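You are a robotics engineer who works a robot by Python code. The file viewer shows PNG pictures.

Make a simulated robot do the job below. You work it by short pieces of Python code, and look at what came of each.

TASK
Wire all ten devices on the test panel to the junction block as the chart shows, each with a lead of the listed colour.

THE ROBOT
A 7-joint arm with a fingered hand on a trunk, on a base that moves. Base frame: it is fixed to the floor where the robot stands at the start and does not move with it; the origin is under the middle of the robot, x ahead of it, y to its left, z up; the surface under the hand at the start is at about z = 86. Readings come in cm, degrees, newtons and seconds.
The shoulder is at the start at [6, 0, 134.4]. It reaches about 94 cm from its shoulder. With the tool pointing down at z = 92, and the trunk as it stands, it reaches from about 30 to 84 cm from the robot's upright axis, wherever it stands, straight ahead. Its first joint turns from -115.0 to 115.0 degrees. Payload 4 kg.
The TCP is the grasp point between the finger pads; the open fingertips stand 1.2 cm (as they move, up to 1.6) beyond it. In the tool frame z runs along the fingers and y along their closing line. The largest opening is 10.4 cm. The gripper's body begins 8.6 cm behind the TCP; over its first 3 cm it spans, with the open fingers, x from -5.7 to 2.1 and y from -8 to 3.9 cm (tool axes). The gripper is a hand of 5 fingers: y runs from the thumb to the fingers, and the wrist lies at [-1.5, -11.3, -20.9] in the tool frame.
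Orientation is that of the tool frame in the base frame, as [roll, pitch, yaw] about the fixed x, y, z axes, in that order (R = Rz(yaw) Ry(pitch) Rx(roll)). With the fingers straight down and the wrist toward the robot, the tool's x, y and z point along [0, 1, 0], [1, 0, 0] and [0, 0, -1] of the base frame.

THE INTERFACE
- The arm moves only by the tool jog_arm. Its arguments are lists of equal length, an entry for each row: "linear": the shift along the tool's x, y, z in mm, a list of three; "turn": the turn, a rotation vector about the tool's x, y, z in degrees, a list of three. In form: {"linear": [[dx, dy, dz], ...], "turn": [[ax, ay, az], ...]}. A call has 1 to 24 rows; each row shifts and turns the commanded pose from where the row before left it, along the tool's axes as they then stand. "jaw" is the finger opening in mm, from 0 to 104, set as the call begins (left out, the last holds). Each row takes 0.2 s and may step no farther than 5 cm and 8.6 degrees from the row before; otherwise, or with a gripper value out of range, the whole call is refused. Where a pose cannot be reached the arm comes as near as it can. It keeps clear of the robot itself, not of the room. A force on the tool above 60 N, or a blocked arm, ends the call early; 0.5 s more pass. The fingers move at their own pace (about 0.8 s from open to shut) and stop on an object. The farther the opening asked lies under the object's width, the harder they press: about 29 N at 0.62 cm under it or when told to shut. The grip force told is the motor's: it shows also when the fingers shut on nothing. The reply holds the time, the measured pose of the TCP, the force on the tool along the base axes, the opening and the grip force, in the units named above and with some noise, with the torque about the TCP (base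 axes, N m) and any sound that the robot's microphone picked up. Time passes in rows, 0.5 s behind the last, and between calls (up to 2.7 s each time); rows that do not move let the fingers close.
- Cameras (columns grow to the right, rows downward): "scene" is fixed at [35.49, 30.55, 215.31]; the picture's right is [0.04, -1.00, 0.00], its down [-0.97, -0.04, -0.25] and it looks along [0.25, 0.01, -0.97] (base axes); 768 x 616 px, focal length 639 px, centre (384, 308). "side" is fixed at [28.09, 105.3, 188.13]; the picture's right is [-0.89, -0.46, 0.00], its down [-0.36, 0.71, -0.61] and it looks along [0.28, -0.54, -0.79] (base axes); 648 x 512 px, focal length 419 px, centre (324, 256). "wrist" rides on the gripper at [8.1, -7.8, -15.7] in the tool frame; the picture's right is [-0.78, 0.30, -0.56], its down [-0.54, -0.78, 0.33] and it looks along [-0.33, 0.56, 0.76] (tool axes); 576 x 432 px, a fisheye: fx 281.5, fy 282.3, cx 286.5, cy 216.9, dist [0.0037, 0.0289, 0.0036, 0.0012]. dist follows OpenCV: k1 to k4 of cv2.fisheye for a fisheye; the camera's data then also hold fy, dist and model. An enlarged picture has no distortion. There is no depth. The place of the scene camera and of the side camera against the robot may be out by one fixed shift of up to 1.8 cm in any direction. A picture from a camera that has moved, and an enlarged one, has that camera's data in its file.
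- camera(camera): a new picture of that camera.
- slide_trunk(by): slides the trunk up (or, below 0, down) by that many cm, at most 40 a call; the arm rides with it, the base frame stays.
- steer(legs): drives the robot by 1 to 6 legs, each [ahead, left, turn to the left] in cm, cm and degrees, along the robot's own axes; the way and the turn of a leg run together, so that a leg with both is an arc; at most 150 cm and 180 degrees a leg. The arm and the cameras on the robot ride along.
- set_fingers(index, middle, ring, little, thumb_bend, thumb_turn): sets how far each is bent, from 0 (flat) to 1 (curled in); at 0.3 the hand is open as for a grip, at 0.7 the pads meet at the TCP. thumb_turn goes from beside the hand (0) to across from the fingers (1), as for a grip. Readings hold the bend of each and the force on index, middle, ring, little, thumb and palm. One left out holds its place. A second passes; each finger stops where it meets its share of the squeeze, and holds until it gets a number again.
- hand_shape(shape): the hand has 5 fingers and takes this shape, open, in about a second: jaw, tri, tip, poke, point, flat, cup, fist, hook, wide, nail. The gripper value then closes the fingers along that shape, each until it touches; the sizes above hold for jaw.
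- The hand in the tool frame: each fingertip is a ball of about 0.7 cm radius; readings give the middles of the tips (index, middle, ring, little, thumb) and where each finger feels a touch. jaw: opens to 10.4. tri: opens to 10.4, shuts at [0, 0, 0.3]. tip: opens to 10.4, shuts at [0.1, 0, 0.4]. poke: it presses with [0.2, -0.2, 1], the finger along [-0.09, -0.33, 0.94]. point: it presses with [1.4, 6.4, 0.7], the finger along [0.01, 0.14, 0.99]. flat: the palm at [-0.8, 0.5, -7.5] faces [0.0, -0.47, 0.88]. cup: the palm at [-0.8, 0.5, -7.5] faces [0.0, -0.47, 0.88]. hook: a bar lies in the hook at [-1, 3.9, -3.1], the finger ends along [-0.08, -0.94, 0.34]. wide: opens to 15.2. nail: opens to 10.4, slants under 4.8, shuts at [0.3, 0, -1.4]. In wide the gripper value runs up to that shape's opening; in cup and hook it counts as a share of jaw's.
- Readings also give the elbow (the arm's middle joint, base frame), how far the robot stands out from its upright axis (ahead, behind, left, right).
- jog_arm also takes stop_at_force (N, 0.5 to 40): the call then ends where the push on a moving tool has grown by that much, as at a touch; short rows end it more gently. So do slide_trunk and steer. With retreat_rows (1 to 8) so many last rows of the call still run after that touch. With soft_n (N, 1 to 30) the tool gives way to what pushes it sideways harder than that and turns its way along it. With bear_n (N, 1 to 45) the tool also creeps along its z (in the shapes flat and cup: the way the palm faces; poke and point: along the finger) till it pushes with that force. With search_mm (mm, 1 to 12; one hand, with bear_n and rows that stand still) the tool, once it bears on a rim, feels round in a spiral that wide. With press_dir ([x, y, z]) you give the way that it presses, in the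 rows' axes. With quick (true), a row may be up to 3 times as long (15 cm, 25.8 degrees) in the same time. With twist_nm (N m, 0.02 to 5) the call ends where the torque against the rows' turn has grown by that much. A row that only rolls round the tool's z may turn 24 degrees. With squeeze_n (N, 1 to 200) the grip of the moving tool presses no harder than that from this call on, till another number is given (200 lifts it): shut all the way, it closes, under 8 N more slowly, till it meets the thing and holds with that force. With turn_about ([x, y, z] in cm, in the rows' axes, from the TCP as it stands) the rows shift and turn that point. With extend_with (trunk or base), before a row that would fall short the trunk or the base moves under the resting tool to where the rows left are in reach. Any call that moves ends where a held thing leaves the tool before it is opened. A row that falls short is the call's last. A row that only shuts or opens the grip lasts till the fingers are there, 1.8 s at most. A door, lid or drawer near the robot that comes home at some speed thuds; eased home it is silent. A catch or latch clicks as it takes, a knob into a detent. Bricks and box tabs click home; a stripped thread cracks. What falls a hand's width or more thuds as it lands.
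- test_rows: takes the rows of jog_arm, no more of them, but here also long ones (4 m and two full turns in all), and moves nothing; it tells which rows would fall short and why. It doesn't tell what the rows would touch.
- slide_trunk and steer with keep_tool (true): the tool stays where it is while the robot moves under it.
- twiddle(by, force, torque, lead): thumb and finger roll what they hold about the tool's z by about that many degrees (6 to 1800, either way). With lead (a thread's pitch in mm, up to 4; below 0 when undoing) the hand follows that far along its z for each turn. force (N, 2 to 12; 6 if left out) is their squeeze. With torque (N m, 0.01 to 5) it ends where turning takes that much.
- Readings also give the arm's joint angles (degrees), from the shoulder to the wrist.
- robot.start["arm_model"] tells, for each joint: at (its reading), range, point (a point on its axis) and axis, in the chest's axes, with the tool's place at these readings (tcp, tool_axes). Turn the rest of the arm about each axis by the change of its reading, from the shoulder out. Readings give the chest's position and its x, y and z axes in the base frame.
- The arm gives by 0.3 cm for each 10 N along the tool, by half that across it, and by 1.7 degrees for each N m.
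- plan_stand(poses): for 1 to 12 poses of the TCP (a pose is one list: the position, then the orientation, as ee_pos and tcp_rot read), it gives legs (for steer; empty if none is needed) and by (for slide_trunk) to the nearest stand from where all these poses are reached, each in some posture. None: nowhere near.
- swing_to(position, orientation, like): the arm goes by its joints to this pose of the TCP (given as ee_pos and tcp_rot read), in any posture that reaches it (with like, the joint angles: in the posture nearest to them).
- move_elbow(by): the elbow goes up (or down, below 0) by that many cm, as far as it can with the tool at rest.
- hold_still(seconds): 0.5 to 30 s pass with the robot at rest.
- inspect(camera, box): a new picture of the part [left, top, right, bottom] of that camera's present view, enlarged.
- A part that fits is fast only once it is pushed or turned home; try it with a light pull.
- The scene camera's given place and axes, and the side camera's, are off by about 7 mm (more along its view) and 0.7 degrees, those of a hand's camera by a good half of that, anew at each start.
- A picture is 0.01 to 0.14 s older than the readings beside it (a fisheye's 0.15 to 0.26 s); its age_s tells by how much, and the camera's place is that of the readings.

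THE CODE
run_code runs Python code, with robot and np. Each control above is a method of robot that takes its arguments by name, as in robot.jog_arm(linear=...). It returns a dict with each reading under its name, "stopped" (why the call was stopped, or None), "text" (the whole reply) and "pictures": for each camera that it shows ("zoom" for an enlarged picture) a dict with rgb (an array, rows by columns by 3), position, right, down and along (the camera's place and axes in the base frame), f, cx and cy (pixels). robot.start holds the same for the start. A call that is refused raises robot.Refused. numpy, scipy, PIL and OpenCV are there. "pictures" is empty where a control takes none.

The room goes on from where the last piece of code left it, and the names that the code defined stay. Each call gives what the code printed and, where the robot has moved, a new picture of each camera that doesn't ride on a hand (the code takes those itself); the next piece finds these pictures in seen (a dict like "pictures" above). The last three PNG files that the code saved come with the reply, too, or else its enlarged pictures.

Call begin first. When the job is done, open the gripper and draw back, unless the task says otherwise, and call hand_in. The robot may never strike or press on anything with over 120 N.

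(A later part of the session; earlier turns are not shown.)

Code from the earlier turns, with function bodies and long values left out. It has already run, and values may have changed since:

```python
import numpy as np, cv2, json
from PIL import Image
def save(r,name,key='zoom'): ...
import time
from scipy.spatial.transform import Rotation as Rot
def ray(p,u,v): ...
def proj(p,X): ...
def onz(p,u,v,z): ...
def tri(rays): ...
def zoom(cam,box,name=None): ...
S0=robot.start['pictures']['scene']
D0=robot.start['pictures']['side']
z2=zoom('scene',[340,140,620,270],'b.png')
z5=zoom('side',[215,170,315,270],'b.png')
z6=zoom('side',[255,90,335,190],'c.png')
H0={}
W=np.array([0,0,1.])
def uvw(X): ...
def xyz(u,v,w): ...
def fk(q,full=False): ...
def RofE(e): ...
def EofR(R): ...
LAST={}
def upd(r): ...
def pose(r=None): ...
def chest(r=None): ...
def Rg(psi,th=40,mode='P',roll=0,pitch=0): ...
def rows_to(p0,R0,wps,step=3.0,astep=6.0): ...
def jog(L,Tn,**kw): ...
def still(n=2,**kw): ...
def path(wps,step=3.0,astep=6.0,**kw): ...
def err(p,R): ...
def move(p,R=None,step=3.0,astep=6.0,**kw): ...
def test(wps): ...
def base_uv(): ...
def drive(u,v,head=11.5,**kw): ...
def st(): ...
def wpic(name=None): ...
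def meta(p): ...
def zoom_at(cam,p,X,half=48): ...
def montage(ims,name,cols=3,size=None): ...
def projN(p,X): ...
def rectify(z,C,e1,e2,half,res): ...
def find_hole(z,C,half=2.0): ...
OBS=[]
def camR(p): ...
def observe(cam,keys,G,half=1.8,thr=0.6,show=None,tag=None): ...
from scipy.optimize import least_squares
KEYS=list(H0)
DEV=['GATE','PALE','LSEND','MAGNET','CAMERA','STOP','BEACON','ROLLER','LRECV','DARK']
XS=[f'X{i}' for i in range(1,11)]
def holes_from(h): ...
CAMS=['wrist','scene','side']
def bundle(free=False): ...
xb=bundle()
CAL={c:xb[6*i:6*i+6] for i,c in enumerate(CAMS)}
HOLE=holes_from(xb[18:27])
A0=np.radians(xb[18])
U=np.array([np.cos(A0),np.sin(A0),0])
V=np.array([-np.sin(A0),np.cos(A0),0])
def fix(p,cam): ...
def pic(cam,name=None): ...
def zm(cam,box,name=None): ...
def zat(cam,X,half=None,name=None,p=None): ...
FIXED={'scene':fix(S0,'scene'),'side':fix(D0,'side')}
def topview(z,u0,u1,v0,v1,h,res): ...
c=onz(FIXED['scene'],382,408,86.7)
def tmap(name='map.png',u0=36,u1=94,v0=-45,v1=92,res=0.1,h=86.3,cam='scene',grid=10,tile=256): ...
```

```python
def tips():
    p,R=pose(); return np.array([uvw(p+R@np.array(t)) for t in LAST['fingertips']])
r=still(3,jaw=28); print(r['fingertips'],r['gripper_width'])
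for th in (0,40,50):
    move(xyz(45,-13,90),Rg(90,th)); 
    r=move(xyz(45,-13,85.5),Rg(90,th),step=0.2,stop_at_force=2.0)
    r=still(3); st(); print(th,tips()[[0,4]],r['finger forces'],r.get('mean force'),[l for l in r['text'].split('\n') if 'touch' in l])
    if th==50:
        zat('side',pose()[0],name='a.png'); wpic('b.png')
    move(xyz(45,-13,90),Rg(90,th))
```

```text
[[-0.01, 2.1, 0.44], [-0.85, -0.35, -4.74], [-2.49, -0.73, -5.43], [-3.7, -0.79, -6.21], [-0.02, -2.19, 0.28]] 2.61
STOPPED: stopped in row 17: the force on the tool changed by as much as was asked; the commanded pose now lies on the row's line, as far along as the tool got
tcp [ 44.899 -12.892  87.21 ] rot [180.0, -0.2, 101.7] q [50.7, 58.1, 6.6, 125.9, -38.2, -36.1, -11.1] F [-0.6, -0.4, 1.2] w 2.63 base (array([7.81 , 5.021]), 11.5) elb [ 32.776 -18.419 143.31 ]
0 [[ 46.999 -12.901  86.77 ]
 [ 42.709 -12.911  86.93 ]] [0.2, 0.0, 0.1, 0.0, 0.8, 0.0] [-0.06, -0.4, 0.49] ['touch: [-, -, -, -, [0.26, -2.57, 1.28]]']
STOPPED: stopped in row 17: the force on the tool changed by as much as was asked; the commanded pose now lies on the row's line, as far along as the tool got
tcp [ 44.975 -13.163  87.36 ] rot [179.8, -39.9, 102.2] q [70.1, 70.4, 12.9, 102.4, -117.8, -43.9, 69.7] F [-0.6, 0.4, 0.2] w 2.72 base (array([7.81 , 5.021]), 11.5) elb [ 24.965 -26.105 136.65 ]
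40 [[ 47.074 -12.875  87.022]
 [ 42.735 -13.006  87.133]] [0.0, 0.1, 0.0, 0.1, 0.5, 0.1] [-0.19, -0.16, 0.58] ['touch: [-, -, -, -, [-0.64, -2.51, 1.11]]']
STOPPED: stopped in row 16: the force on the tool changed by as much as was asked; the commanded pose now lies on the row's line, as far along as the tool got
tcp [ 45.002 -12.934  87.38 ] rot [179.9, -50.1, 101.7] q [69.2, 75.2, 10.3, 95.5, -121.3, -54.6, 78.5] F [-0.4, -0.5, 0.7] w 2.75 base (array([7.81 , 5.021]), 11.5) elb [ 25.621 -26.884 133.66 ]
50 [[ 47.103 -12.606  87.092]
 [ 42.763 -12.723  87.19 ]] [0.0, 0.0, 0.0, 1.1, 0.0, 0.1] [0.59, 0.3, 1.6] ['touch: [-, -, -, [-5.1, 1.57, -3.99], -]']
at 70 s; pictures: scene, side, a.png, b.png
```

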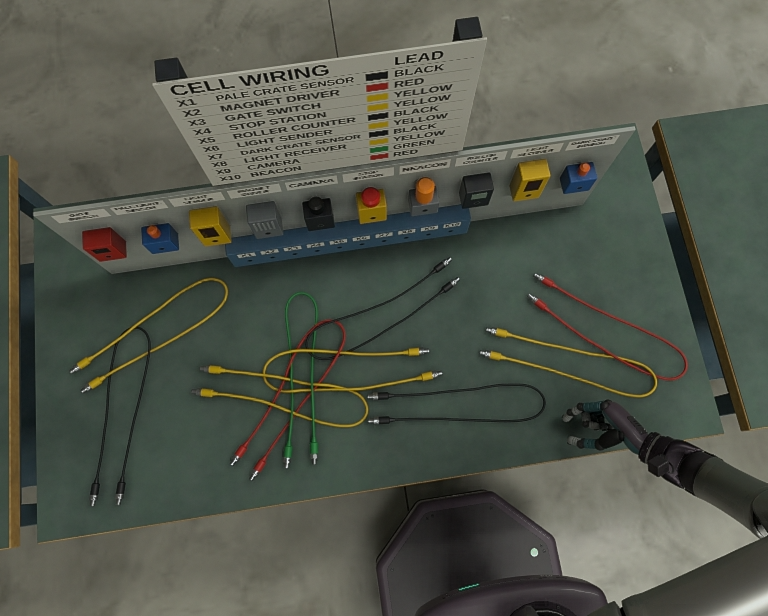

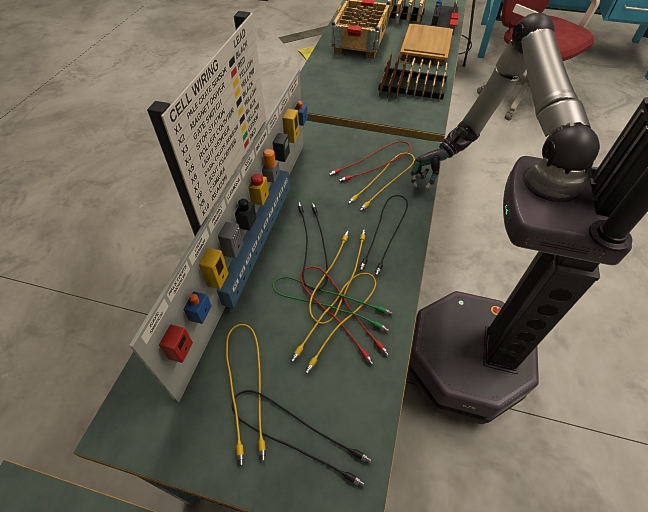

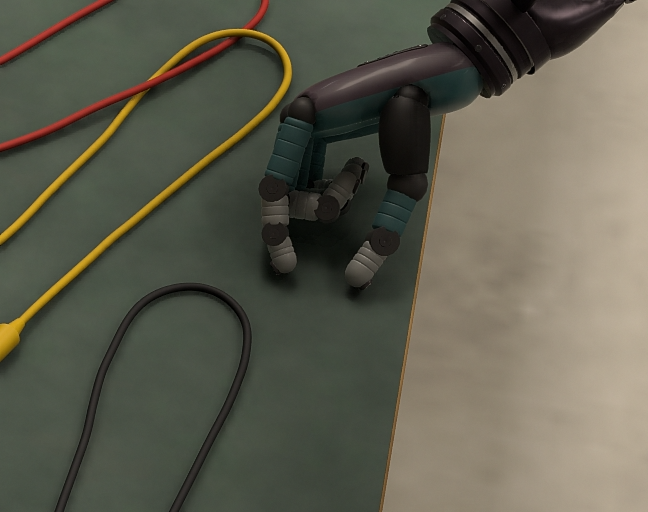

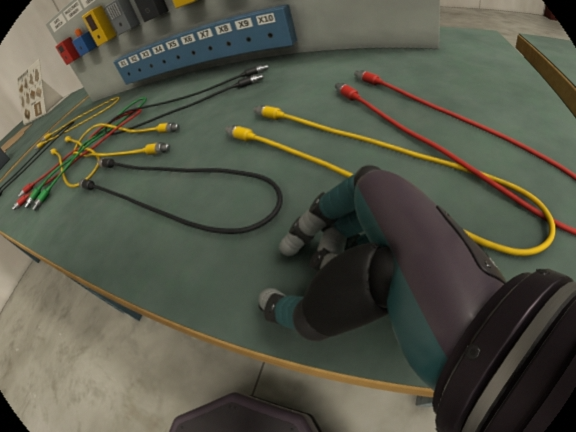

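```python
from scipy.ndimage import map_coordinates
from scipy.optimize import minimize
TZ=86.0
SEG={'relief':(-2.1,-1.25,0.28,0.42),'body':(-1.0,1.05,0.75,0.75),'nut':(1.15,2.05,0.77,0.77),'pin':(2.2,3.1,0.45,0.45)}
def outline(z,C,d,parts):
    vw=C-z['position']; vw/=np.linalg.norm(vw); n=np.cross(d,vw); n/=np.linalg.norm(n); m=np.cross(n,d)  # m: away from the camera
    P=[];Tg=[];Wt=[]
    for k in parts:
        if k in SEG:
            s0,s1,r0,r1=SEG[k]; t=np.linspace(0,1,int((s1-s0)/0.08)+1)[:,None]
            for sg in (1,-1):
                P.append(C+d*(s0+(s1-s0)*t)+sg*n*(r0+(r1-r0)*t)); Tg.append(np.tile(d,(len(t),1)))
    front=vw@d<0
    def arc(s,r,side,a0=0.25,a1=np.pi-0.25,N=12):
        a=np.linspace(a0,a1,N)[:,None]
        P.append(C+d*s+r*(n*np.cos(a)+side*m*np.sin(a))); Tg.append(-n*np.sin(a)+side*m*np.cos(a))
    if 'pin' in parts: arc(3.18,0.42,1 if front else -1)
    if 'nut' in parts:
        arc(1.1,0.76,-1,N=16)
        if not front: arc(2.1,0.77,-1,N=14)
    P=np.vstack(P);Tg=np.vstack(Tg)
    a=np.array(projN(z,P)).T; b=np.array(projN(z,P+Tg*0.01)).T; t=b-a; t/=np.linalg.norm(t,axis=1)[:,None]
    return a,np.c_[-t[:,1],t[:,0]]
def prep(z,C,blur):
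    sc_=z['f']/abs((C-z['position'])@z['along'])
    g=np.sqrt(z['rgb'].astype(np.float32)); g=cv2.GaussianBlur(g,(0,0),max(blur*sc_,0.8))
    s=max(blur*sc_,0.8)
    return np.dstack([cv2.Sobel(g,cv2.CV_32F,1,0),cv2.Sobel(g,cv2.CV_32F,0,1)])*s/8
def score(z,G,C,d,parts):
    a,nr=outline(z,C,d,parts)
    ax=a[:,0].astype(np.float32)[None]; ay=a[:,1].astype(np.float32)[None]
    gx=cv2.remap(G[0],ax,ay,cv2.INTER_LINEAR)[0]; gy=cv2.remap(G[1],ax,ay,cv2.INTER_LINEAR)[0]
    gn=np.linalg.norm(gx*nr[:,:1]+gy*nr[:,1:],axis=1); gt=np.linalg.norm(gx*nr[:,1:]-gy*nr[:,:1],axis=1)
    return np.mean(np.tanh(np.maximum(gn-0.7*gt,0)/1.2))
def prep2(z,C,blur):
    G=prep(z,C,blur); return (np.ascontiguousarray(G[...,:3]),np.ascontiguousarray(G[...,3:]))
def dirv(psi,el=0):
    a,e=np.radians(psi),np.radians(el); return (U*np.cos(a)+V*np.sin(a))*np.cos(e)+W*np.sin(e)
def drawfit(z,C,d,parts,half=4.0,size=320):
    sc_=z['f']/abs((C-z['position'])@z['along']); c=np.array(projN(z,C+d*0.8)); k=size/(2*half*sc_)
    M=np.array([[k,0,size/2-k*c[0]],[0,k,size/2-k*c[1]]]); im=cv2.warpAffine(z['rgb'],M,(size,size),flags=cv2.INTER_CUBIC)
    im=np.clip((im/255.)**0.8*275,0,255).astype(np.uint8)
    a,_=outline(z,C,d,parts)
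    for q in a@M[:,:2].T+M[:,2]: cv2.circle(im,(int(round(q[0])),int(round(q[1]))),1,(255,0,255),-1)
    return im
ALLP=['relief','body','nut','pin']
def fit_table(u,v,psi,cams=('scene',),span=0.8,aspan=12,h=None,free=False,zs=None):
    h=h or TZ+0.75; C0=xyz(u,v,h); zs=zs or [zat(c,C0,half=60 if c=='wrist' else None) for c in cams]
    def f(x,Gs):
        C=C0+U*x[0]+V*x[1]+(W*x[3] if len(x)>3 else 0); d=dirv(psi+x[2]*20,x[4]*20 if len(x)>3 else 0)
        return -np.mean([score(z,G,C,d,ALLP) for z,G in zip(zs,Gs)])
    Gs=[prep2(z,C0,0.09) for z in zs]; g=np.arange(-span,span+.01,0.16)
    cand=sorted([(f([a,b,c/20],Gs),[a,b,c/20]) for a in g for b in g for c in np.arange(-aspan,aspan+1,4)],key=lambda t:t[0])[:4]
    Gs=[prep2(z,C0,0.04) for z in zs]; best=None
    for _,x in cand:
        x=np.array(x+([0,0] if free else []),float)
        s=minimize(f,x,args=(Gs,),method='Nelder-Mead',options=dict(initial_simplex=np.vstack([x,x+0.08*np.eye(len(x))]),xatol=0.005,fatol=1e-4))
        if best is None or s.fun<best.fun: best=s
    x=best.x; C=C0+U*x[0]+V*x[1]+(W*x[3] if free else 0); ps=psi+x[2]*20; el=x[4]*20 if free else 0
    print('plug',uvw(C),'psi %.1f el %.1f score %.2f'%(ps,el,-best.fun))
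    return C,ps,el,[drawfit(z,C,dirv(ps,el),ALLP) for z in zs]
move(xyz(52,-8,100),Rg(85,40)); st()
t=time.time()
C,ps,el,ims=fit_table(52.3,21.9,85,('scene','side'),free=True)
C2,ps2,el2,ims2=fit_table(57.1,21.5,85,('scene','side'),free=True)
C3,ps3,el3,ims3=fit_table(61.6,-2,70,('scene','side','wrist'),free=True)
montage(ims+ims2+ims3,'a.png',4); print(time.time()-t)
```

```text
tcp [ 52.069  -8.004 100.05 ] rot [-179.9, -39.7, 96.8] q [62.7, 49.6, 20.1, 114.6, -106.5, -38.5, 80.7] F [-0.1, -0.6, 0.3] w 2.75 base (array([7.81 , 5.021]), 11.5) elb [ 25.976 -19.104 147.68 ]
plug [52.317 22.131 86.554] psi 83.7 el 0.2 score 0.51
plug [57.087 21.602 86.549] psi 83.7 el 0.2 score 0.53
plug [61.583 -2.121 86.636] psi 67.0 el -2.6 score 0.49
26.203693151474
at 71 s; pictures: scene, side, a.png
```

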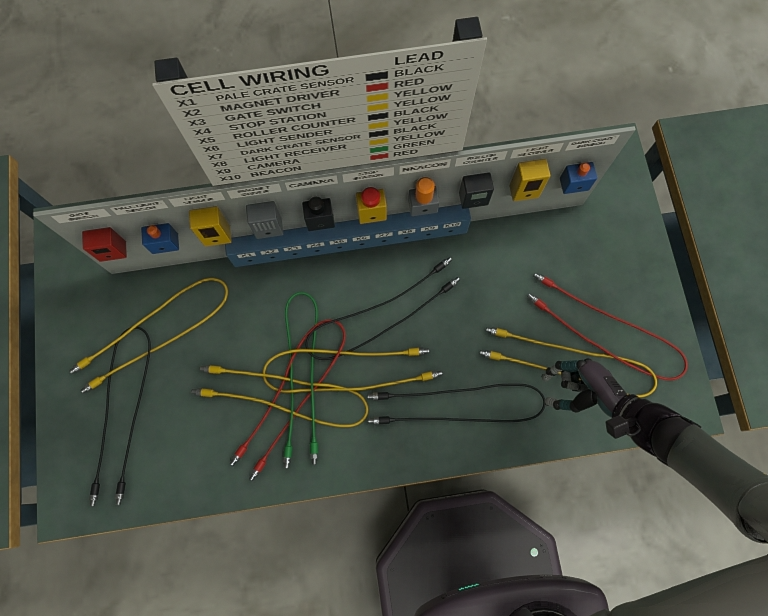

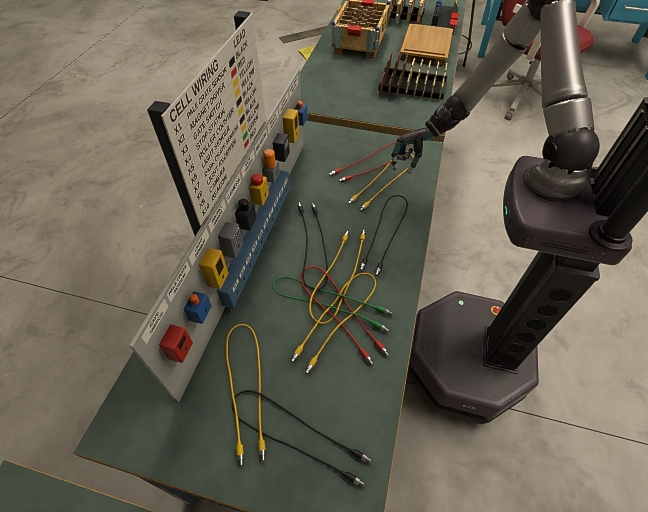

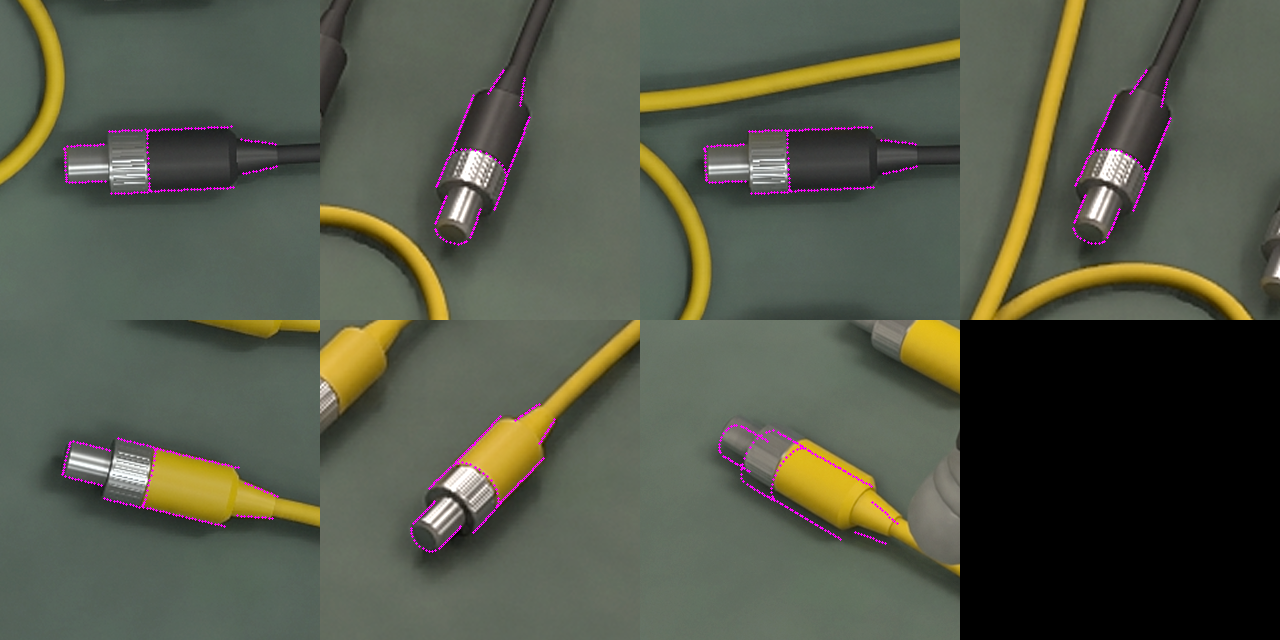

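```python
PL0={'KC1':(52.3,22.1,84),'KC2':(57.1,21.6,84),'YD1':(61.6,-2.1,67),'YD2':(66.2,-4.3,67),'RB1':(71.3,-13.4,35),'RB2':(75.5,-15.7,40),
'KB1':(82.2,5.8,-65),'KB2':(77.6,4.9,-63),'YC1':(65,13.8,-93),'YC2':(59.6,12,-88),'G1':(49,36.4,176),'G2':(48.8,41.6,170),'RA1':(47.2,47.6,142),'RA2':(50.5,51.1,142),
'YB1':(63.3,56.5,75),'YB2':(67.5,54.5,75),'YA1':(73.2,80.9,117),'YA2':(68.6,78.7,117),'KA1':(47.7,79.4,168),'KA2':(47.3,74.4,170)}
POBS=[]
import io,contextlib
def quiet(f,*a,**k):
    with contextlib.redirect_stdout(io.StringIO()) as s: r=f(*a,**k)
    return r,s.getvalue()
def obs_plug(cam,k,tag=None,span=0.5):
    u,v,ps=PL0[k]; C0=xyz(u,v,86.75)
    p=pic(cam) if cam=='wrist' else FIXED[cam]
    zraw=zoom_at(cam,p,C0,{'wrist':55,'scene':64,'side':54}[cam]); z=fix(zraw,cam)
    (C,ps,el,ims),s=quiet(fit_table,u,v,ps,zs=[z],span=span,aspan=4)
    d=camR(z).T@(C-z['position']); d/=np.linalg.norm(d)
    POBS.append(dict(cam=cam,k=k,pos=np.array(zraw['position']),R=camR(zraw),d=d,tag=tag)); print(cam,k,s.strip())
    return ims[0],C,ps
ims=[]
still(2)
for k in ['KC1','KC2','YC1','YC2','KB1','KB2','G1','RA2','YB1','YA1','KA2']:
    im,C,ps=obs_plug('scene',k); ims.append(im); PL0[k]=(uvw(C)[0],uvw(C)[1],ps)
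    ims.append(obs_plug('side',k)[0])
montage(ims,'a.png',8,(160,160))
```

```text
scene KC1 plug [52.304 22.119 86.75 ] psi 83.6 el 0.0 score 0.55
side KC1 plug [52.3   22.275 86.75 ] psi 83.7 el 0.0 score 0.49
scene KC2 plug [57.066 21.589 86.75 ] psi 83.6 el 0.0 score 0.55
side KC2 plug [57.062 21.74  86.75 ] psi 83.7 el 0.0 score 0.50
scene YC1 plug [64.951 14.196 86.75 ] psi -93.8 el 0.0 score 0.62
side YC1 plug [64.939 14.356 86.75 ] psi -93.9 el 0.0 score 0.59
scene YC2 plug [59.641 12.405 86.75 ] psi -84.2 el 0.0 score 0.59
side YC2 plug [59.617 12.535 86.75 ] psi -85.5 el 0.0 score 0.60
scene KB1 plug [81.417  6.748 86.75 ] psi -60.1 el 0.0 score 0.50
side KB1 plug [81.755  6.308 86.75 ] psi -61.3 el 0.0 score 0.39
scene KB2 plug [77.334  5.047 86.75 ] psi -56.7 el 0.0 score 0.41
side KB2 plug [77.303  5.221 86.75 ] psi -60.9 el 0.0 score 0.40
scene G1 plug [49.058 36.519 86.75 ] psi 173.6 el 0.0 score 0.43
side G1 plug [49.032 36.553 86.75 ] psi 169.7 el 0.0 score 0.50
scene RA2 plug [50.715 50.663 86.75 ] psi 137.5 el 0.0 score 0.56
side RA2 plug [50.677 50.823 86.75 ] psi 136.6 el 0.0 score 0.61
scene YB1 plug [63.037 56.241 86.75 ] psi 75.1 el 0.0 score 0.71
side YB1 plug [62.992 56.217 86.75 ] psi 75.4 el 0.0 score 0.66
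scene YA1 plug [72.992 80.494 86.75 ] psi 117.6 el 0.0 score 0.68
side YA1 plug [72.953 80.629 86.75 ] psi 117.6 el 0.0 score 0.66
scene KA2 plug [47.347 74.29  86.75 ] psi 167.5 el 0.0 score 0.53
side KA2 plug [47.311 74.419 86.75 ] psi 167.9 el 0.0 score 0.57
at 72 s; pictures: scene, side, a.png
```

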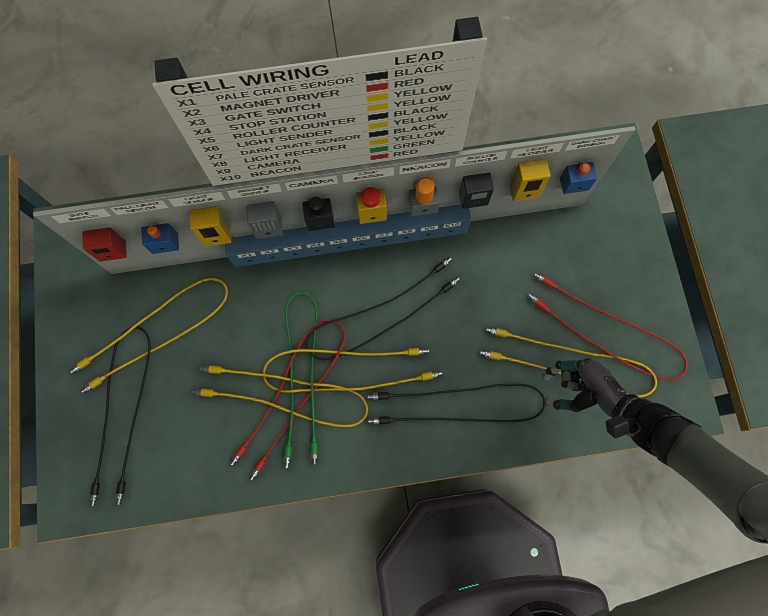

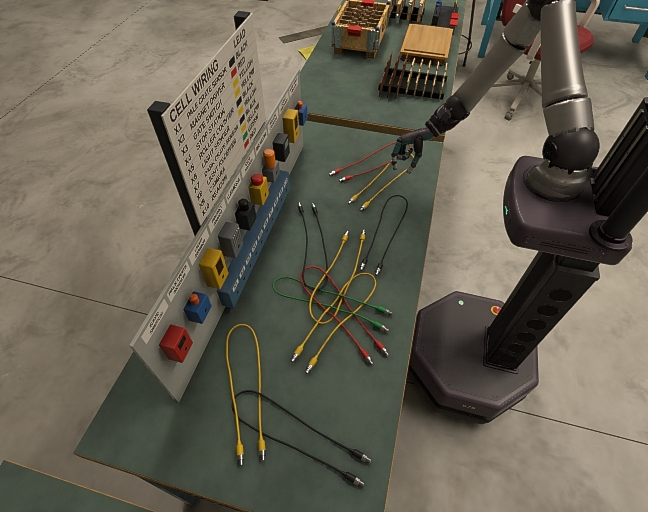

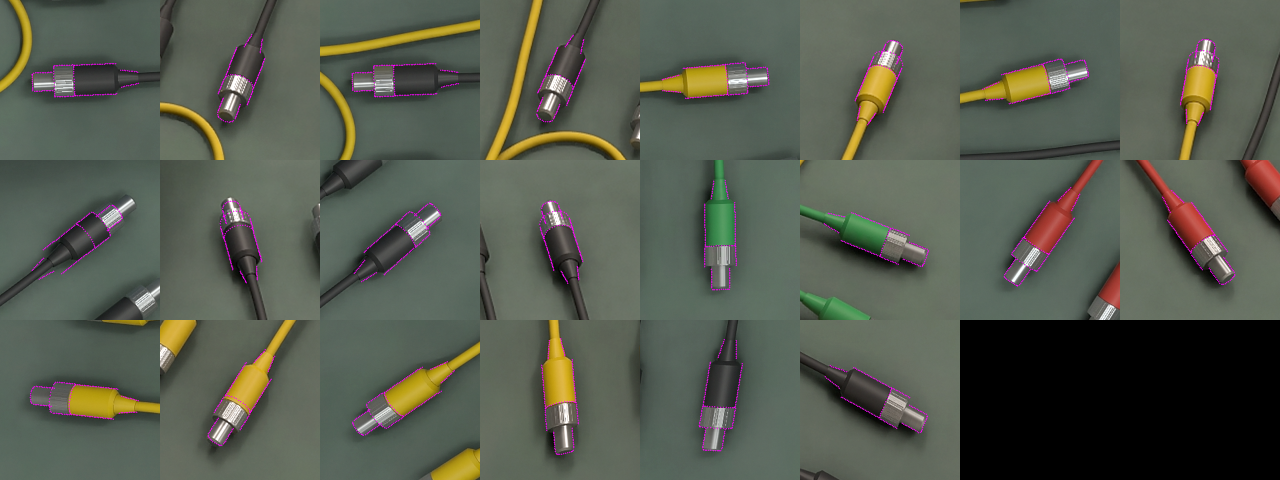

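```python
ims=[]
for tag,(p,R),ks in [(20,((52,12,94),Rg(85,40)),['KC1','KC2','YC2','YC1']),(21,((62,8,96),Rg(20,40)),['KB1','KB2','YC1','YC2']),(22,((55,30,95),Rg(110,30)),['G1','RA2','YB1'])]:
    move(xyz(*p),R); still(3); st()
    for k in ks: ims.append(obs_plug('wrist',k,tag,span=0.64)[0])
    if tag==21: print(observe('wrist',KEYS,HOLE,half=1.0,thr=0.65,tag=tag))
    if tag==22: print(observe('wrist',KEYS,HOLE,half=1.0,thr=0.65,tag=tag))
montage(ims,'a.png',6,(213,213))
```

```text
tcp [52.097 12.302 94.2  ] rot [-180.0, -40.4, 96.5] q [40.7, 62.0, 26.2, 128.4, -41.8, -38.7, 26.6] F [0.5, 0.3, -0.1] w 2.75 base (array([7.81 , 5.021]), 11.5) elb [ 37.024 -15.316 141.39 ]
wrist KC1 plug [52.228 21.959 86.75 ] psi 83.6 el 0.0 score 0.50
wrist KC2 plug [56.971 21.446 86.75 ] psi 83.6 el 0.0 score 0.51
wrist YC2 plug [59.12 12.28 86.75] psi -90.9 el 0.0 score 0.25
wrist YC1 plug [64.804 14.098 86.75 ] psi -93.9 el 0.0 score 0.59
tcp [61.98   7.855 95.97 ] rot [179.5, -39.7, 32.3] q [17.0, 62.2, 35.6, 121.0, 44.7, -70.4, 24.7] F [0.7, -0.3, -0.2] w 2.75 base (array([7.81 , 5.021]), 11.5) elb [ 43.749  -4.535 140.85 ]
wrist KB1 plug [81.667  6.281 86.75 ] psi -58.7 el 0.0 score 0.40
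wrist KB2 plug [76.815  5.772 86.75 ] psi -58.8 el 0.0 score 0.36
wrist YC1 plug [64.958 14.161 86.75 ] psi -93.9 el 0.0 score 0.68
wrist YC2 plug [59.647 12.369 86.75 ] psi -85.7 el 0.0 score 0.62
[('X5', 0.96, [0.18, 0.52]), ('X6', 0.96, [0.18, 0.48]), ('X7', 0.96, [0.18, 0.46]), ('X8', 0.95, [0.16, 0.44]), ('X9', 0.94, [0.14, 0.4]), ('X10', 0.96, [0.12, 0.38]), ('BEACON', 0.95, [0.1, 0.42]), ('LRECV', 0.95, [-0.08, 0.34])]
tcp [55.028 30.107 94.77 ] rot [179.5, -29.7, 121.7] q [15.2, 61.1, 36.8, 114.6, -17.4, -19.8, 4.2] F [0.0, -0.4, 0.6] w 2.75 base (array([7.81 , 5.021]), 11.5) elb [ 43.383  -3.592 141.48 ]
wrist G1 plug [48.951 36.472 86.75 ] psi 174.9 el 0.0 score 0.47
wrist RA2 plug [50.653 50.501 86.75 ] psi 136.8 el 0.0 score 0.56
wrist YB1 plug [62.906 56.017 86.75 ] psi 75.5 el 0.0 score 0.64
[('X1', 0.95, [-0.2, 0.08]), ('X2', 0.95, [-0.22, 0.02]), ('X3', 0.95, [-0.28, -0.02]), ('CAMERA', 0.92, [-0.42, 0.06]), ('X4', 0.95, [-0.3, -0.06]), ('X5', 0.95, [-0.34, -0.1]), ('X6', 0.95, [-0.4, -0.16]), ('X7', 0.95, [-0.46, -0.2]), ('X8', 0.95, [-0.5, -0.24]), ('X9', 0.96, [-0.58, -0.28])]
at 84 s; pictures: scene, side, a.png
```

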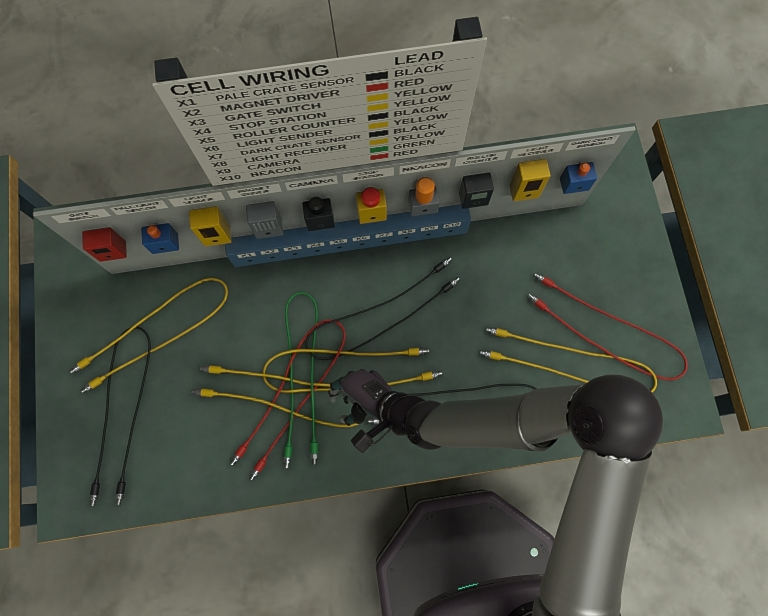

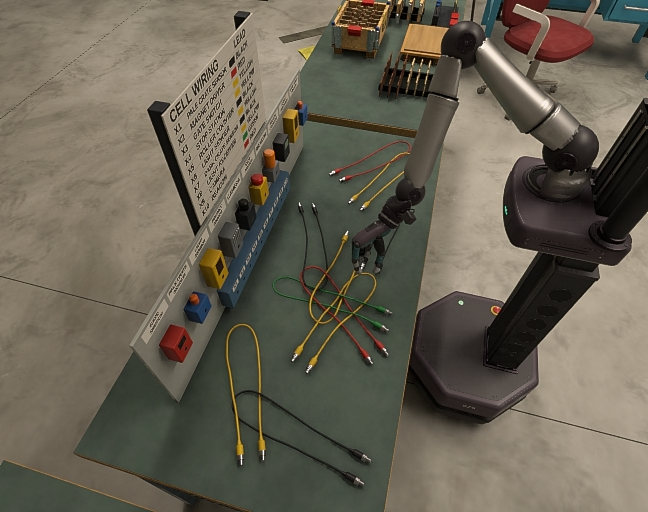

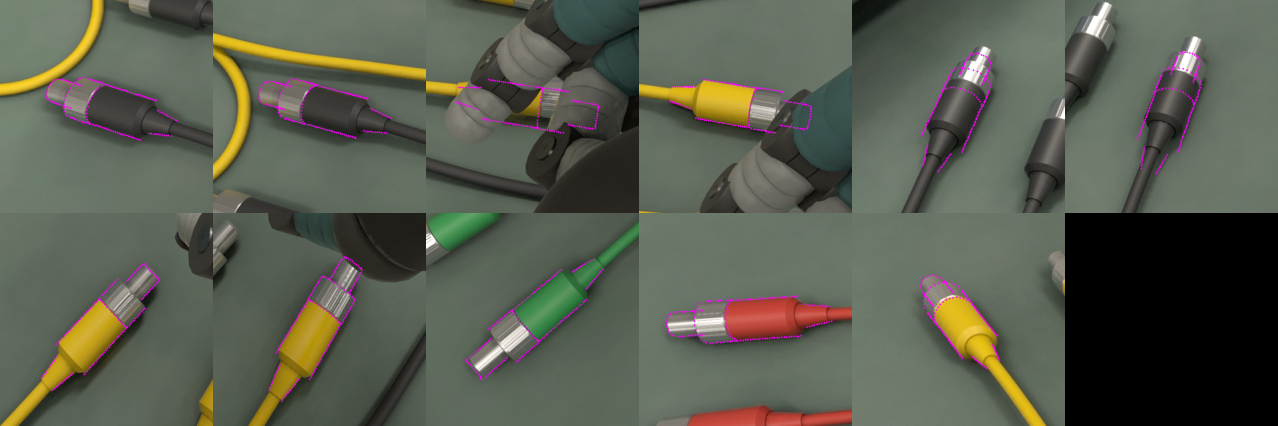

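```python
POBS[:]=[o for o in POBS if o['k'] not in('KB1','KB2') and not(o['cam']=='wrist' and o['k']=='YC2' and o['tag']==20)]
def bundle2():
    tags=sorted({o['tag'] for o in OBS+POBS if o['cam']=='wrist'},key=str); pk=sorted({o['k'] for o in POBS}); nt=len(tags); b=27+6*nt
    def res(x):
        Hh=holes_from(x[18:27]); out=[]
        Hh.update({k:np.array([x[b+1+2*i],x[b+2+2*i],x[b]]) for i,k in enumerate(pk)})
        for o in OBS+POBS:
            c=x[6*CAMS.index(o['cam']):][:6].copy()
            if o['cam']=='wrist': c=c+x[27+6*tags.index(o['tag']):][:6]
            R=o['R']@Rot.from_rotvec(np.radians(c[3:])).as_matrix(); pos=o['pos']+o['R']@c[:3]
            out.append(np.cross(Hh[o['k']]-pos,R@o['d'])/(0.03 if o['k'] in pk else 0.02))
        out=list(np.concatenate(out))
        out+=list(x[:3]/0.4)+list(x[3:6]/0.4)+list(x[6:9]/1.5)+list(x[9:12]/0.7)+list(x[12:15]/1.5)+list(x[15:18]/0.7)
        out+=list((x[27:b].reshape(-1,6)/[0.04,0.04,0.04,0.07,0.07,0.07]).ravel())+[(x[b]-86.75)/0.1]
        return np.array(out)
    x0=np.r_[xb[:27],np.zeros(6*nt),86.7,np.concatenate([xyz(*PL0[k][:2],0)[:2] for k in pk])]
    s=least_squares(res,x0,loss='soft_l1',f_scale=2)
    J=s.jac; sig=np.sqrt(np.diag(np.linalg.inv(J.T@J)))
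    print(s.x[:18].reshape(3,6)); print(sig[:18].reshape(3,6)); print(s.x[18:27],sig[18:27]); print(s.x[27:b].reshape(-1,6)); print('plug z',s.x[b])
    return s.x
xb2=bundle2()
CAL={c:xb2[6*i:6*i+6] for i,c in enumerate(CAMS)}; HOLE=holes_from(xb2[18:27])
A0=np.radians(xb2[18]); U=np.array([np.cos(A0),np.sin(A0),0]); V=np.array([-np.sin(A0),np.cos(A0),0])
FIXED={'scene':fix(S0,'scene'),'side':fix(D0,'side')}
for k in ['GATE','DARK','X1','X10']: print(k,uvw(HOLE[k]))
```

```text
[[-0.047 -0.1    0.35  -0.021  0.224 -0.489]
 [-0.174  0.079  0.958  0.233 -0.567 -0.489]
 [ 0.211  0.686  0.343  0.184 -0.066 -0.056]]
[[0.028 0.036 0.063 0.041 0.042 0.053]
 [0.118 0.143 0.132 0.065 0.051 0.057]
 [0.144 0.077 0.141 0.03  0.063 0.062]]
[ 11.758  87.765  23.47  104.073   9.804  23.468  91.468   4.602   0.009] [0.059 0.04  0.074 0.065 0.01  0.074 0.066 0.005 0.013]
[[ 0.009 -0.013 -0.013  0.026 -0.003  0.044]
 [ 0.015  0.025 -0.03   0.002  0.013 -0.025]
 [-0.022 -0.013 -0.007  0.018 -0.032  0.015]
 [ 0.007  0.009  0.031 -0.07   0.036  0.036]
 [ 0.014 -0.027  0.049  0.023 -0.052 -0.08 ]
 [-0.084 -0.02   0.012  0.1   -0.027  0.054]
 [ 0.016  0.113  0.088 -0.16   0.026 -0.04 ]
 [-0.011  0.016 -0.06  -0.03   0.044  0.032]
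 [-0.013  0.022 -0.021 -0.012 -0.013 -0.006]
 [ 0.031 -0.026 -0.033  0.004 -0.015 -0.068]
 [ 0.013 -0.044  0.008  0.06   0.031  0.013]]
plug z 86.62535913885993
GATE [ 87.774  67.589 104.073]
DARK [ 87.774 -20.649 104.073]
X1 [87.765 44.178 91.468]
X10 [87.765  2.757 91.468]
at 84 s; pictures: none, as the robot has not moved
```

```python
PZ=86.65; G=np.array([0,0.05,0.36])
def touches(): return [l for l in LAST['text'].split('\n') if l.startswith('touch') or 'sound' in l.lower() or 'click' in l.lower()]
def settle(p,R,tol=0.08,n=2):
    for i in range(n):
        e=err(p,R)
        if e[0]<tol and e[1]<0.35: break
        move(p,R)
def over(C,ps,h=3.0,th=40,mode='P',roll=4,jaw=28,ds=0.0):
    R=Rg(ps,th,mode,roll if mode=='P' else -roll); p=C+dirv(ps)*ds-R@G; p[2]=87.25+h
    move(p,R,jaw=jaw); settle(p,R); return p,R
def down(p,R):
    q=p.copy(); q[2]=87.9; r=move(q,R,step=0.8,stop_at_force=4)
    if r['stopped']: st(); print(touches()); return r
    q[2]=86.8; r=move(q,R,step=0.12,stop_at_force=1.5); st(); print(tips()[[0,4]],LAST['finger forces'],touches()); return r
move(xyz(53,18,96),Rg(84,40))
C,ps,el,ims=fit_table(52.3,22.1,83.6,('side',),span=0.32,aspan=0,h=PZ)
p,R=over(C,ps); still(2)
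C,ps,el,ims2=fit_table(*uvw(C)[:2],ps,('wrist',),span=0.32,aspan=0,h=PZ)
p,R=over(C,ps); down(p,R)
zw=zat('wrist',C,half=60); zs_=zat('side',C); zc=zat('scene',C)
montage([zw['rgb'],zs_['rgb'],zc['rgb']]+ims+ims2,'a.png',3,(426,340))
```

```text
plug [52.311 22.074 86.65 ] psi 83.5 el 0.0 score 0.50
plug [52.61  22.119 86.65 ] psi 85.0 el 0.0 score 0.37
STOPPED: stopped in row 8: the force on the tool changed by as much as was asked; the commanded pose now lies on the row's line, as far along as the tool got
tcp [52.61  21.817 87.3  ] rot [-175.1, -40.0, 93.4] q [28.7, 78.9, 32.4, 120.3, -18.9, -42.3, 8.2] F [-0.4, 0.2, 0.4] w 2.75 base (array([7.815, 5.013]), 11.5) elb [ 43.891 -11.924 131.65 ]
[[54.699 21.904 86.82 ]
 [50.385 22.193 87.226]] [0.4, 0.1, 0.0, 0.1, 0.0, 0.1] ['touch: [[-0.46, 2.05, 1.09], -, -, -, -]']
at 93 s; pictures: scene, side, a.png
```

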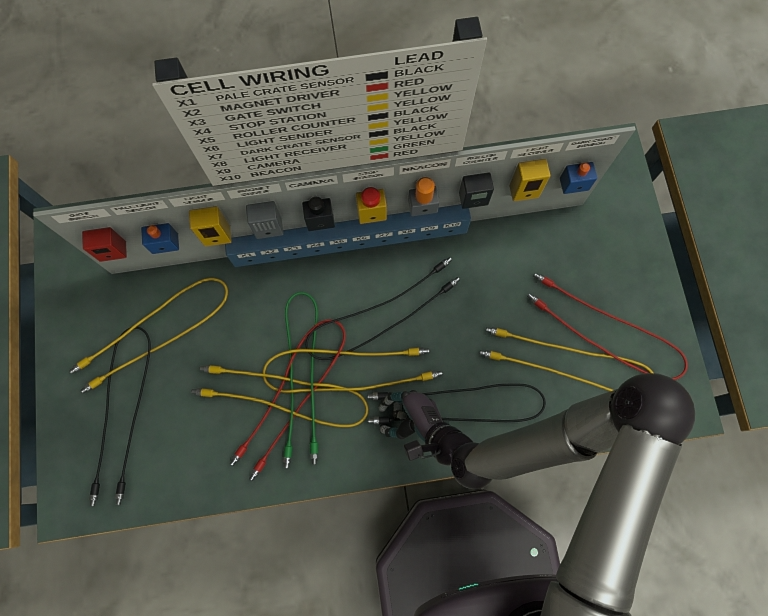

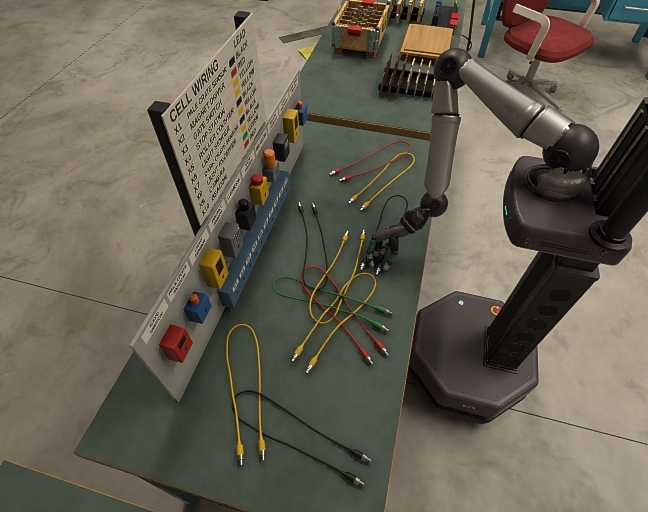

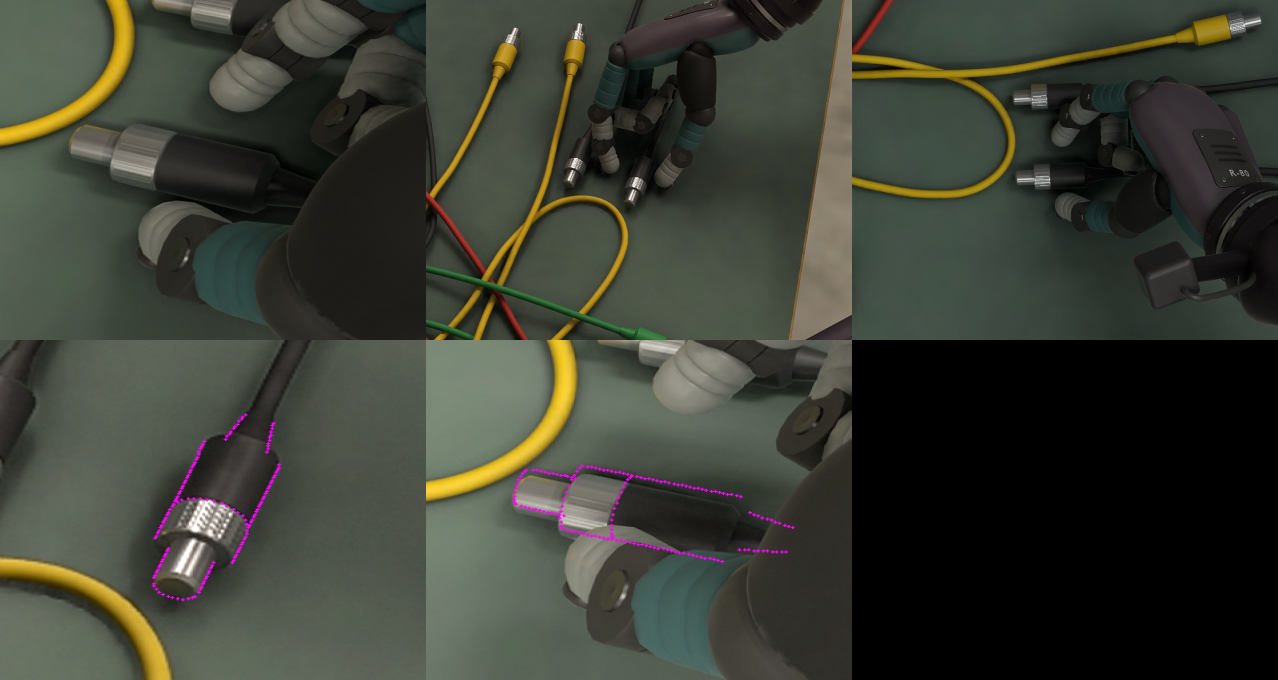

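```python
C=xyz(52.31,22.07,PZ); ps=83.6
p,R=over(C,ps,h=0.7,roll=3); down(p,R)
r=still(5,jaw=0); print(r['text'])
p,R=pose(); move(p+W*4,step=0.8); r=still(2); print(r['text'])
zw=zat('wrist',pose()[0],half=60); zs_=zat('side',pose()[0]); zc=zat('scene',pose()[0])
montage([zw['rgb'],zs_['rgb'],zc['rgb']],'a.png',3,(426,340))
```

```text
STOPPED: stopped in row 8: the force on the tool changed by as much as was asked; the commanded pose now lies on the row's line, as far along as the tool got
tcp [52.304 21.922 87.34 ] rot [-176.4, -40.4, 93.3] q [28.6, 79.6, 32.1, 121.1, -18.7, -45.1, 7.9] F [-0.5, -0.2, 0.0] w 2.75 base (array([7.815, 5.013]), 11.5) elb [ 43.937 -12.046 130.97 ]
[[54.404 21.976 86.899]
 [50.088 22.335 87.228]] [0.1, 0.0, 0.1, 0.0, 0.0, 0.0] []
t: 100.3
ee_pos: [46.78, 32.11, 87.41]
tcp_rot: [-176.4, -40.4, 93.3]
wrist_force: [0.0, 0.6, 3.0]
mean force: [-0.06, 0.36, 1.54]
ft_torque: [0.01, 0.01, -0.05]
gripper_width: 0.82
finger_force: 29.0
shape: tip
bend: [0.68, 1.0, 1.0, 1.0, 0.66, 1.0]
finger forces: [24.6, 0.0, 0.1, 0.1, 25.3, 0.1]
fingertips: [[0.05, 0.96, 0.4], [-0.8, -0.25, -5.76], [-2.48, -0.58, -6.5], [-3.67, -0.59, -7.02], [-0.02, -0.97, 0.18]]
touch: [[0.0, 0.69, 0.35], -, -, -, [-0.06, -0.58, 0.43]]
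joint angles: [28.6, 79.5, 32.2, 121.2, -18.7, -45.0, 8.0]
elbow: [45.68, -2.52, 131.27]
joints allow a turn about the tool's z of: [240.0, -320.0]
trunk travel left (down, up): [-82.8, 16.2]
robot x, y, heading: [6.63, 6.5, 11.5]
stands out: [48.5, 27.6, 27.6, 27.6]
chest position: [6.79, 6.28, 124.82]
chest axes: [[0.9798, 0.1998, -0.0014], [-0.1998, 0.9798, -0.0003], [0.0013, 0.0006, 1.0]]
STOPPED: stopped in row 4: the held thing left the tool; the commanded pose is now the measured one
t: 102.5
ee_pos: [46.83, 32.11, 88.93]
tcp_rot: [-176.4, -40.4, 93.3]
wrist_force: [0.0, 0.0, -0.2]
mean force: [-0.03, 0.24, 0.03]
ft_torque: [0.01, -0.02, 0.02]
gripper_width: 0.0
finger_force: 28.9
shape: tip
bend: [0.7, 1.0, 1.0, 1.0, 0.7, 1.0]
finger forces: [0.0, 0.0, 0.0, 0.0, 0.0, 0.1]
fingertips: [[0.19, 0.41, 0.4], [-0.88, -0.24, -5.79], [-2.55, -0.58, -6.42], [-3.56, -0.67, -6.94], [-0.29, -0.27, 0.06]]
joint angles: [28.8, 76.8, 33.0, 122.9, -17.3, -44.4, 8.2]
elbow: [45.12, -2.33, 132.65]
joints allow a turn about the tool's z of: [60.0, -320.0]
trunk travel left (down, up): [-82.8, 16.2]
robot x, y, heading: [6.63, 6.5, 11.5]
stands out: [48.5, 27.6, 27.6, 27.6]
chest position: [6.82, 6.28, 124.82]
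chest axes: [[0.9798, 0.1998, -0.0015], [-0.1998, 0.9798, -0.0003], [0.0014, 0.0006, 1.0]]
at 102 s; pictures: scene, side, a.png
```

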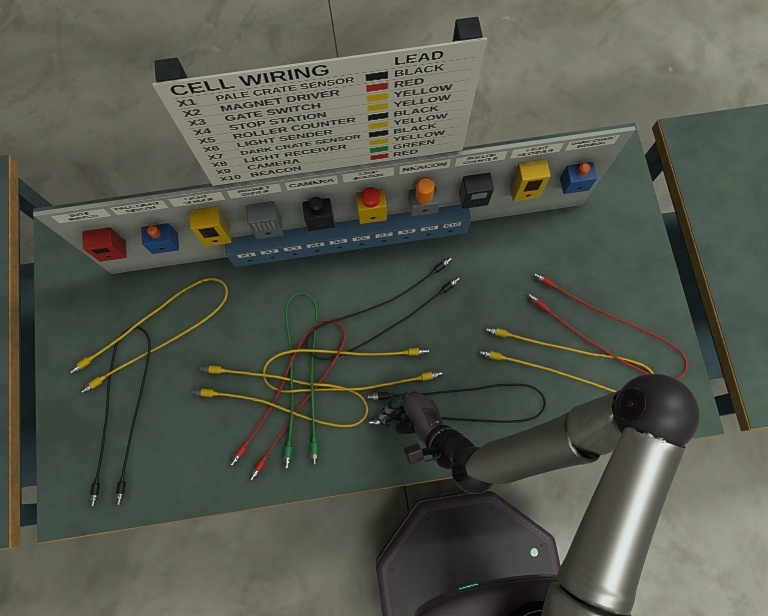

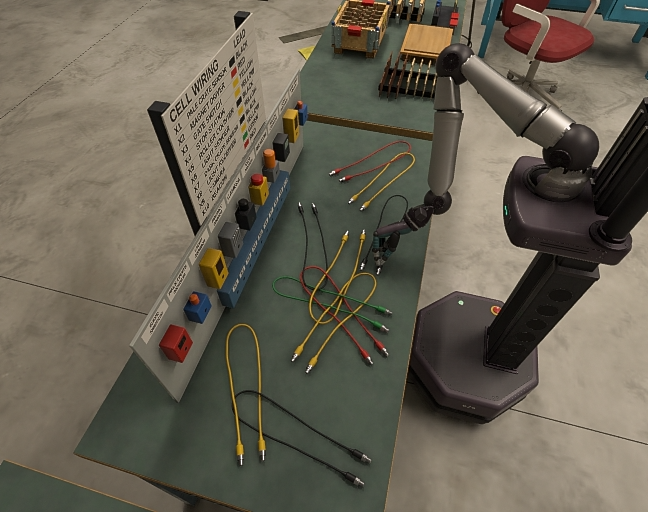

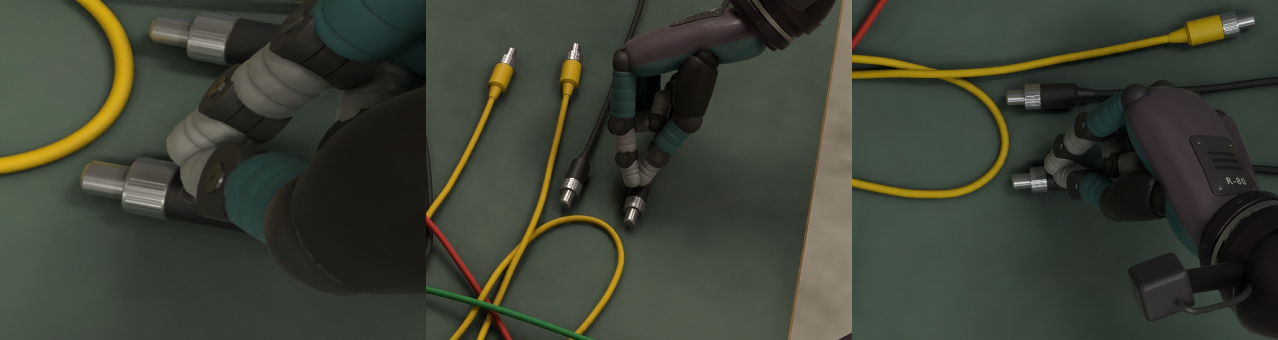

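```python
still(3,jaw=28); p,R=pose(); move(p+W*2+(-dirv(84))*6)
C,ps,el,ims=fit_table(52.3,22.1,83.6,('side','scene'),span=0.48,aspan=8,h=PZ)
p,R=over(C,ps,h=2.0,roll=2.5); down(p,R)
def pdir(d): return (pose()[1].T@d).tolist()
r=still(4,bear_n=6,press_dir=pdir(-W)); st(); print(tips()[[0,4]],r['finger forces'],r['mean force'],touches())
r=still(6,bear_n=6,press_dir=pdir(-W),jaw=0,squeeze_n=8); st(); print(tips()[[0,4]],r['finger forces'],r['mean force'],touches(),r['fingertips'])
zw=zat('wrist',pose()[0],half=60); zs_=zat('side',pose()[0]); zc=zat('scene',pose()[0])
montage([zw['rgb'],zs_['rgb'],zc['rgb']],'a.png',3,(426,340))
```

```text
plug [52.202 21.875 86.65 ] psi 86.5 el 0.0 score 0.50
STOPPED: stopped in row 8: the force on the tool changed by as much as was asked; the commanded pose now lies on the row's line, as far along as the tool got
tcp [52.205 21.687 87.28 ] rot [-176.4, -39.9, 95.9] q [29.0, 78.8, 31.5, 120.7, -21.5, -42.4, 8.4] F [-0.7, -0.7, 2.0] w 2.85 base (array([7.815, 5.013]), 11.5) elb [ 43.977 -11.952 131.56 ]
[[54.373 21.749 86.817]
 [50.012 22.023 87.149]] [1.7, 0.0, 0.1, 0.1, 0.0, 0.1] ['touch: [[-0.45, 2.28, 1.13], -, -, -, -]']
tcp [52.206 21.646 87.26 ] rot [-176.5, -40.1, 95.9] q [29.1, 79.0, 31.5, 120.6, -21.7, -42.6, 8.4] F [0.5, -1.0, 3.6] w 2.84 base (array([7.815, 5.013]), 11.5) elb [ 43.98  -12.331 131.54 ]
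[[54.213 21.848 87.011]
 [50.014 21.984 87.126]] [4.2, 0.0, 0.0, 0.0, 0.1, 0.1] [0.0, -0.35, 3.75] ['touch: [[-0.46, 2.14, 1.06], -, -, -, -]']
tcp [52.31  21.604 87.18 ] rot [-176.5, -40.1, 95.8] q [29.1, 79.1, 31.5, 120.5, -21.8, -42.6, 8.5] F [1.8, 0.2, 5.6] w 0.97 base (array([7.815, 5.013]), 11.5) elb [ 43.619 -11.908 131.37 ]
[[53.474 21.873 86.827]
 [51.051 21.939 87.048]] [10.5, 0.1, 0.1, 0.0, 7.8, 0.0] [1.49, -0.16, 5.67] ['touch: [[-0.12, 0.83, 0.61], -, -, -, [0.02, -0.79, 0.39]]'] [[0.07, 1.16, 0.45], [-0.83, -0.19, -5.81], [-2.48, -0.51, -6.48], [-3.72, -0.64, -6.92], [0.07, -1.27, 0.31]]
at 114 s; pictures: scene, side, a.png
```

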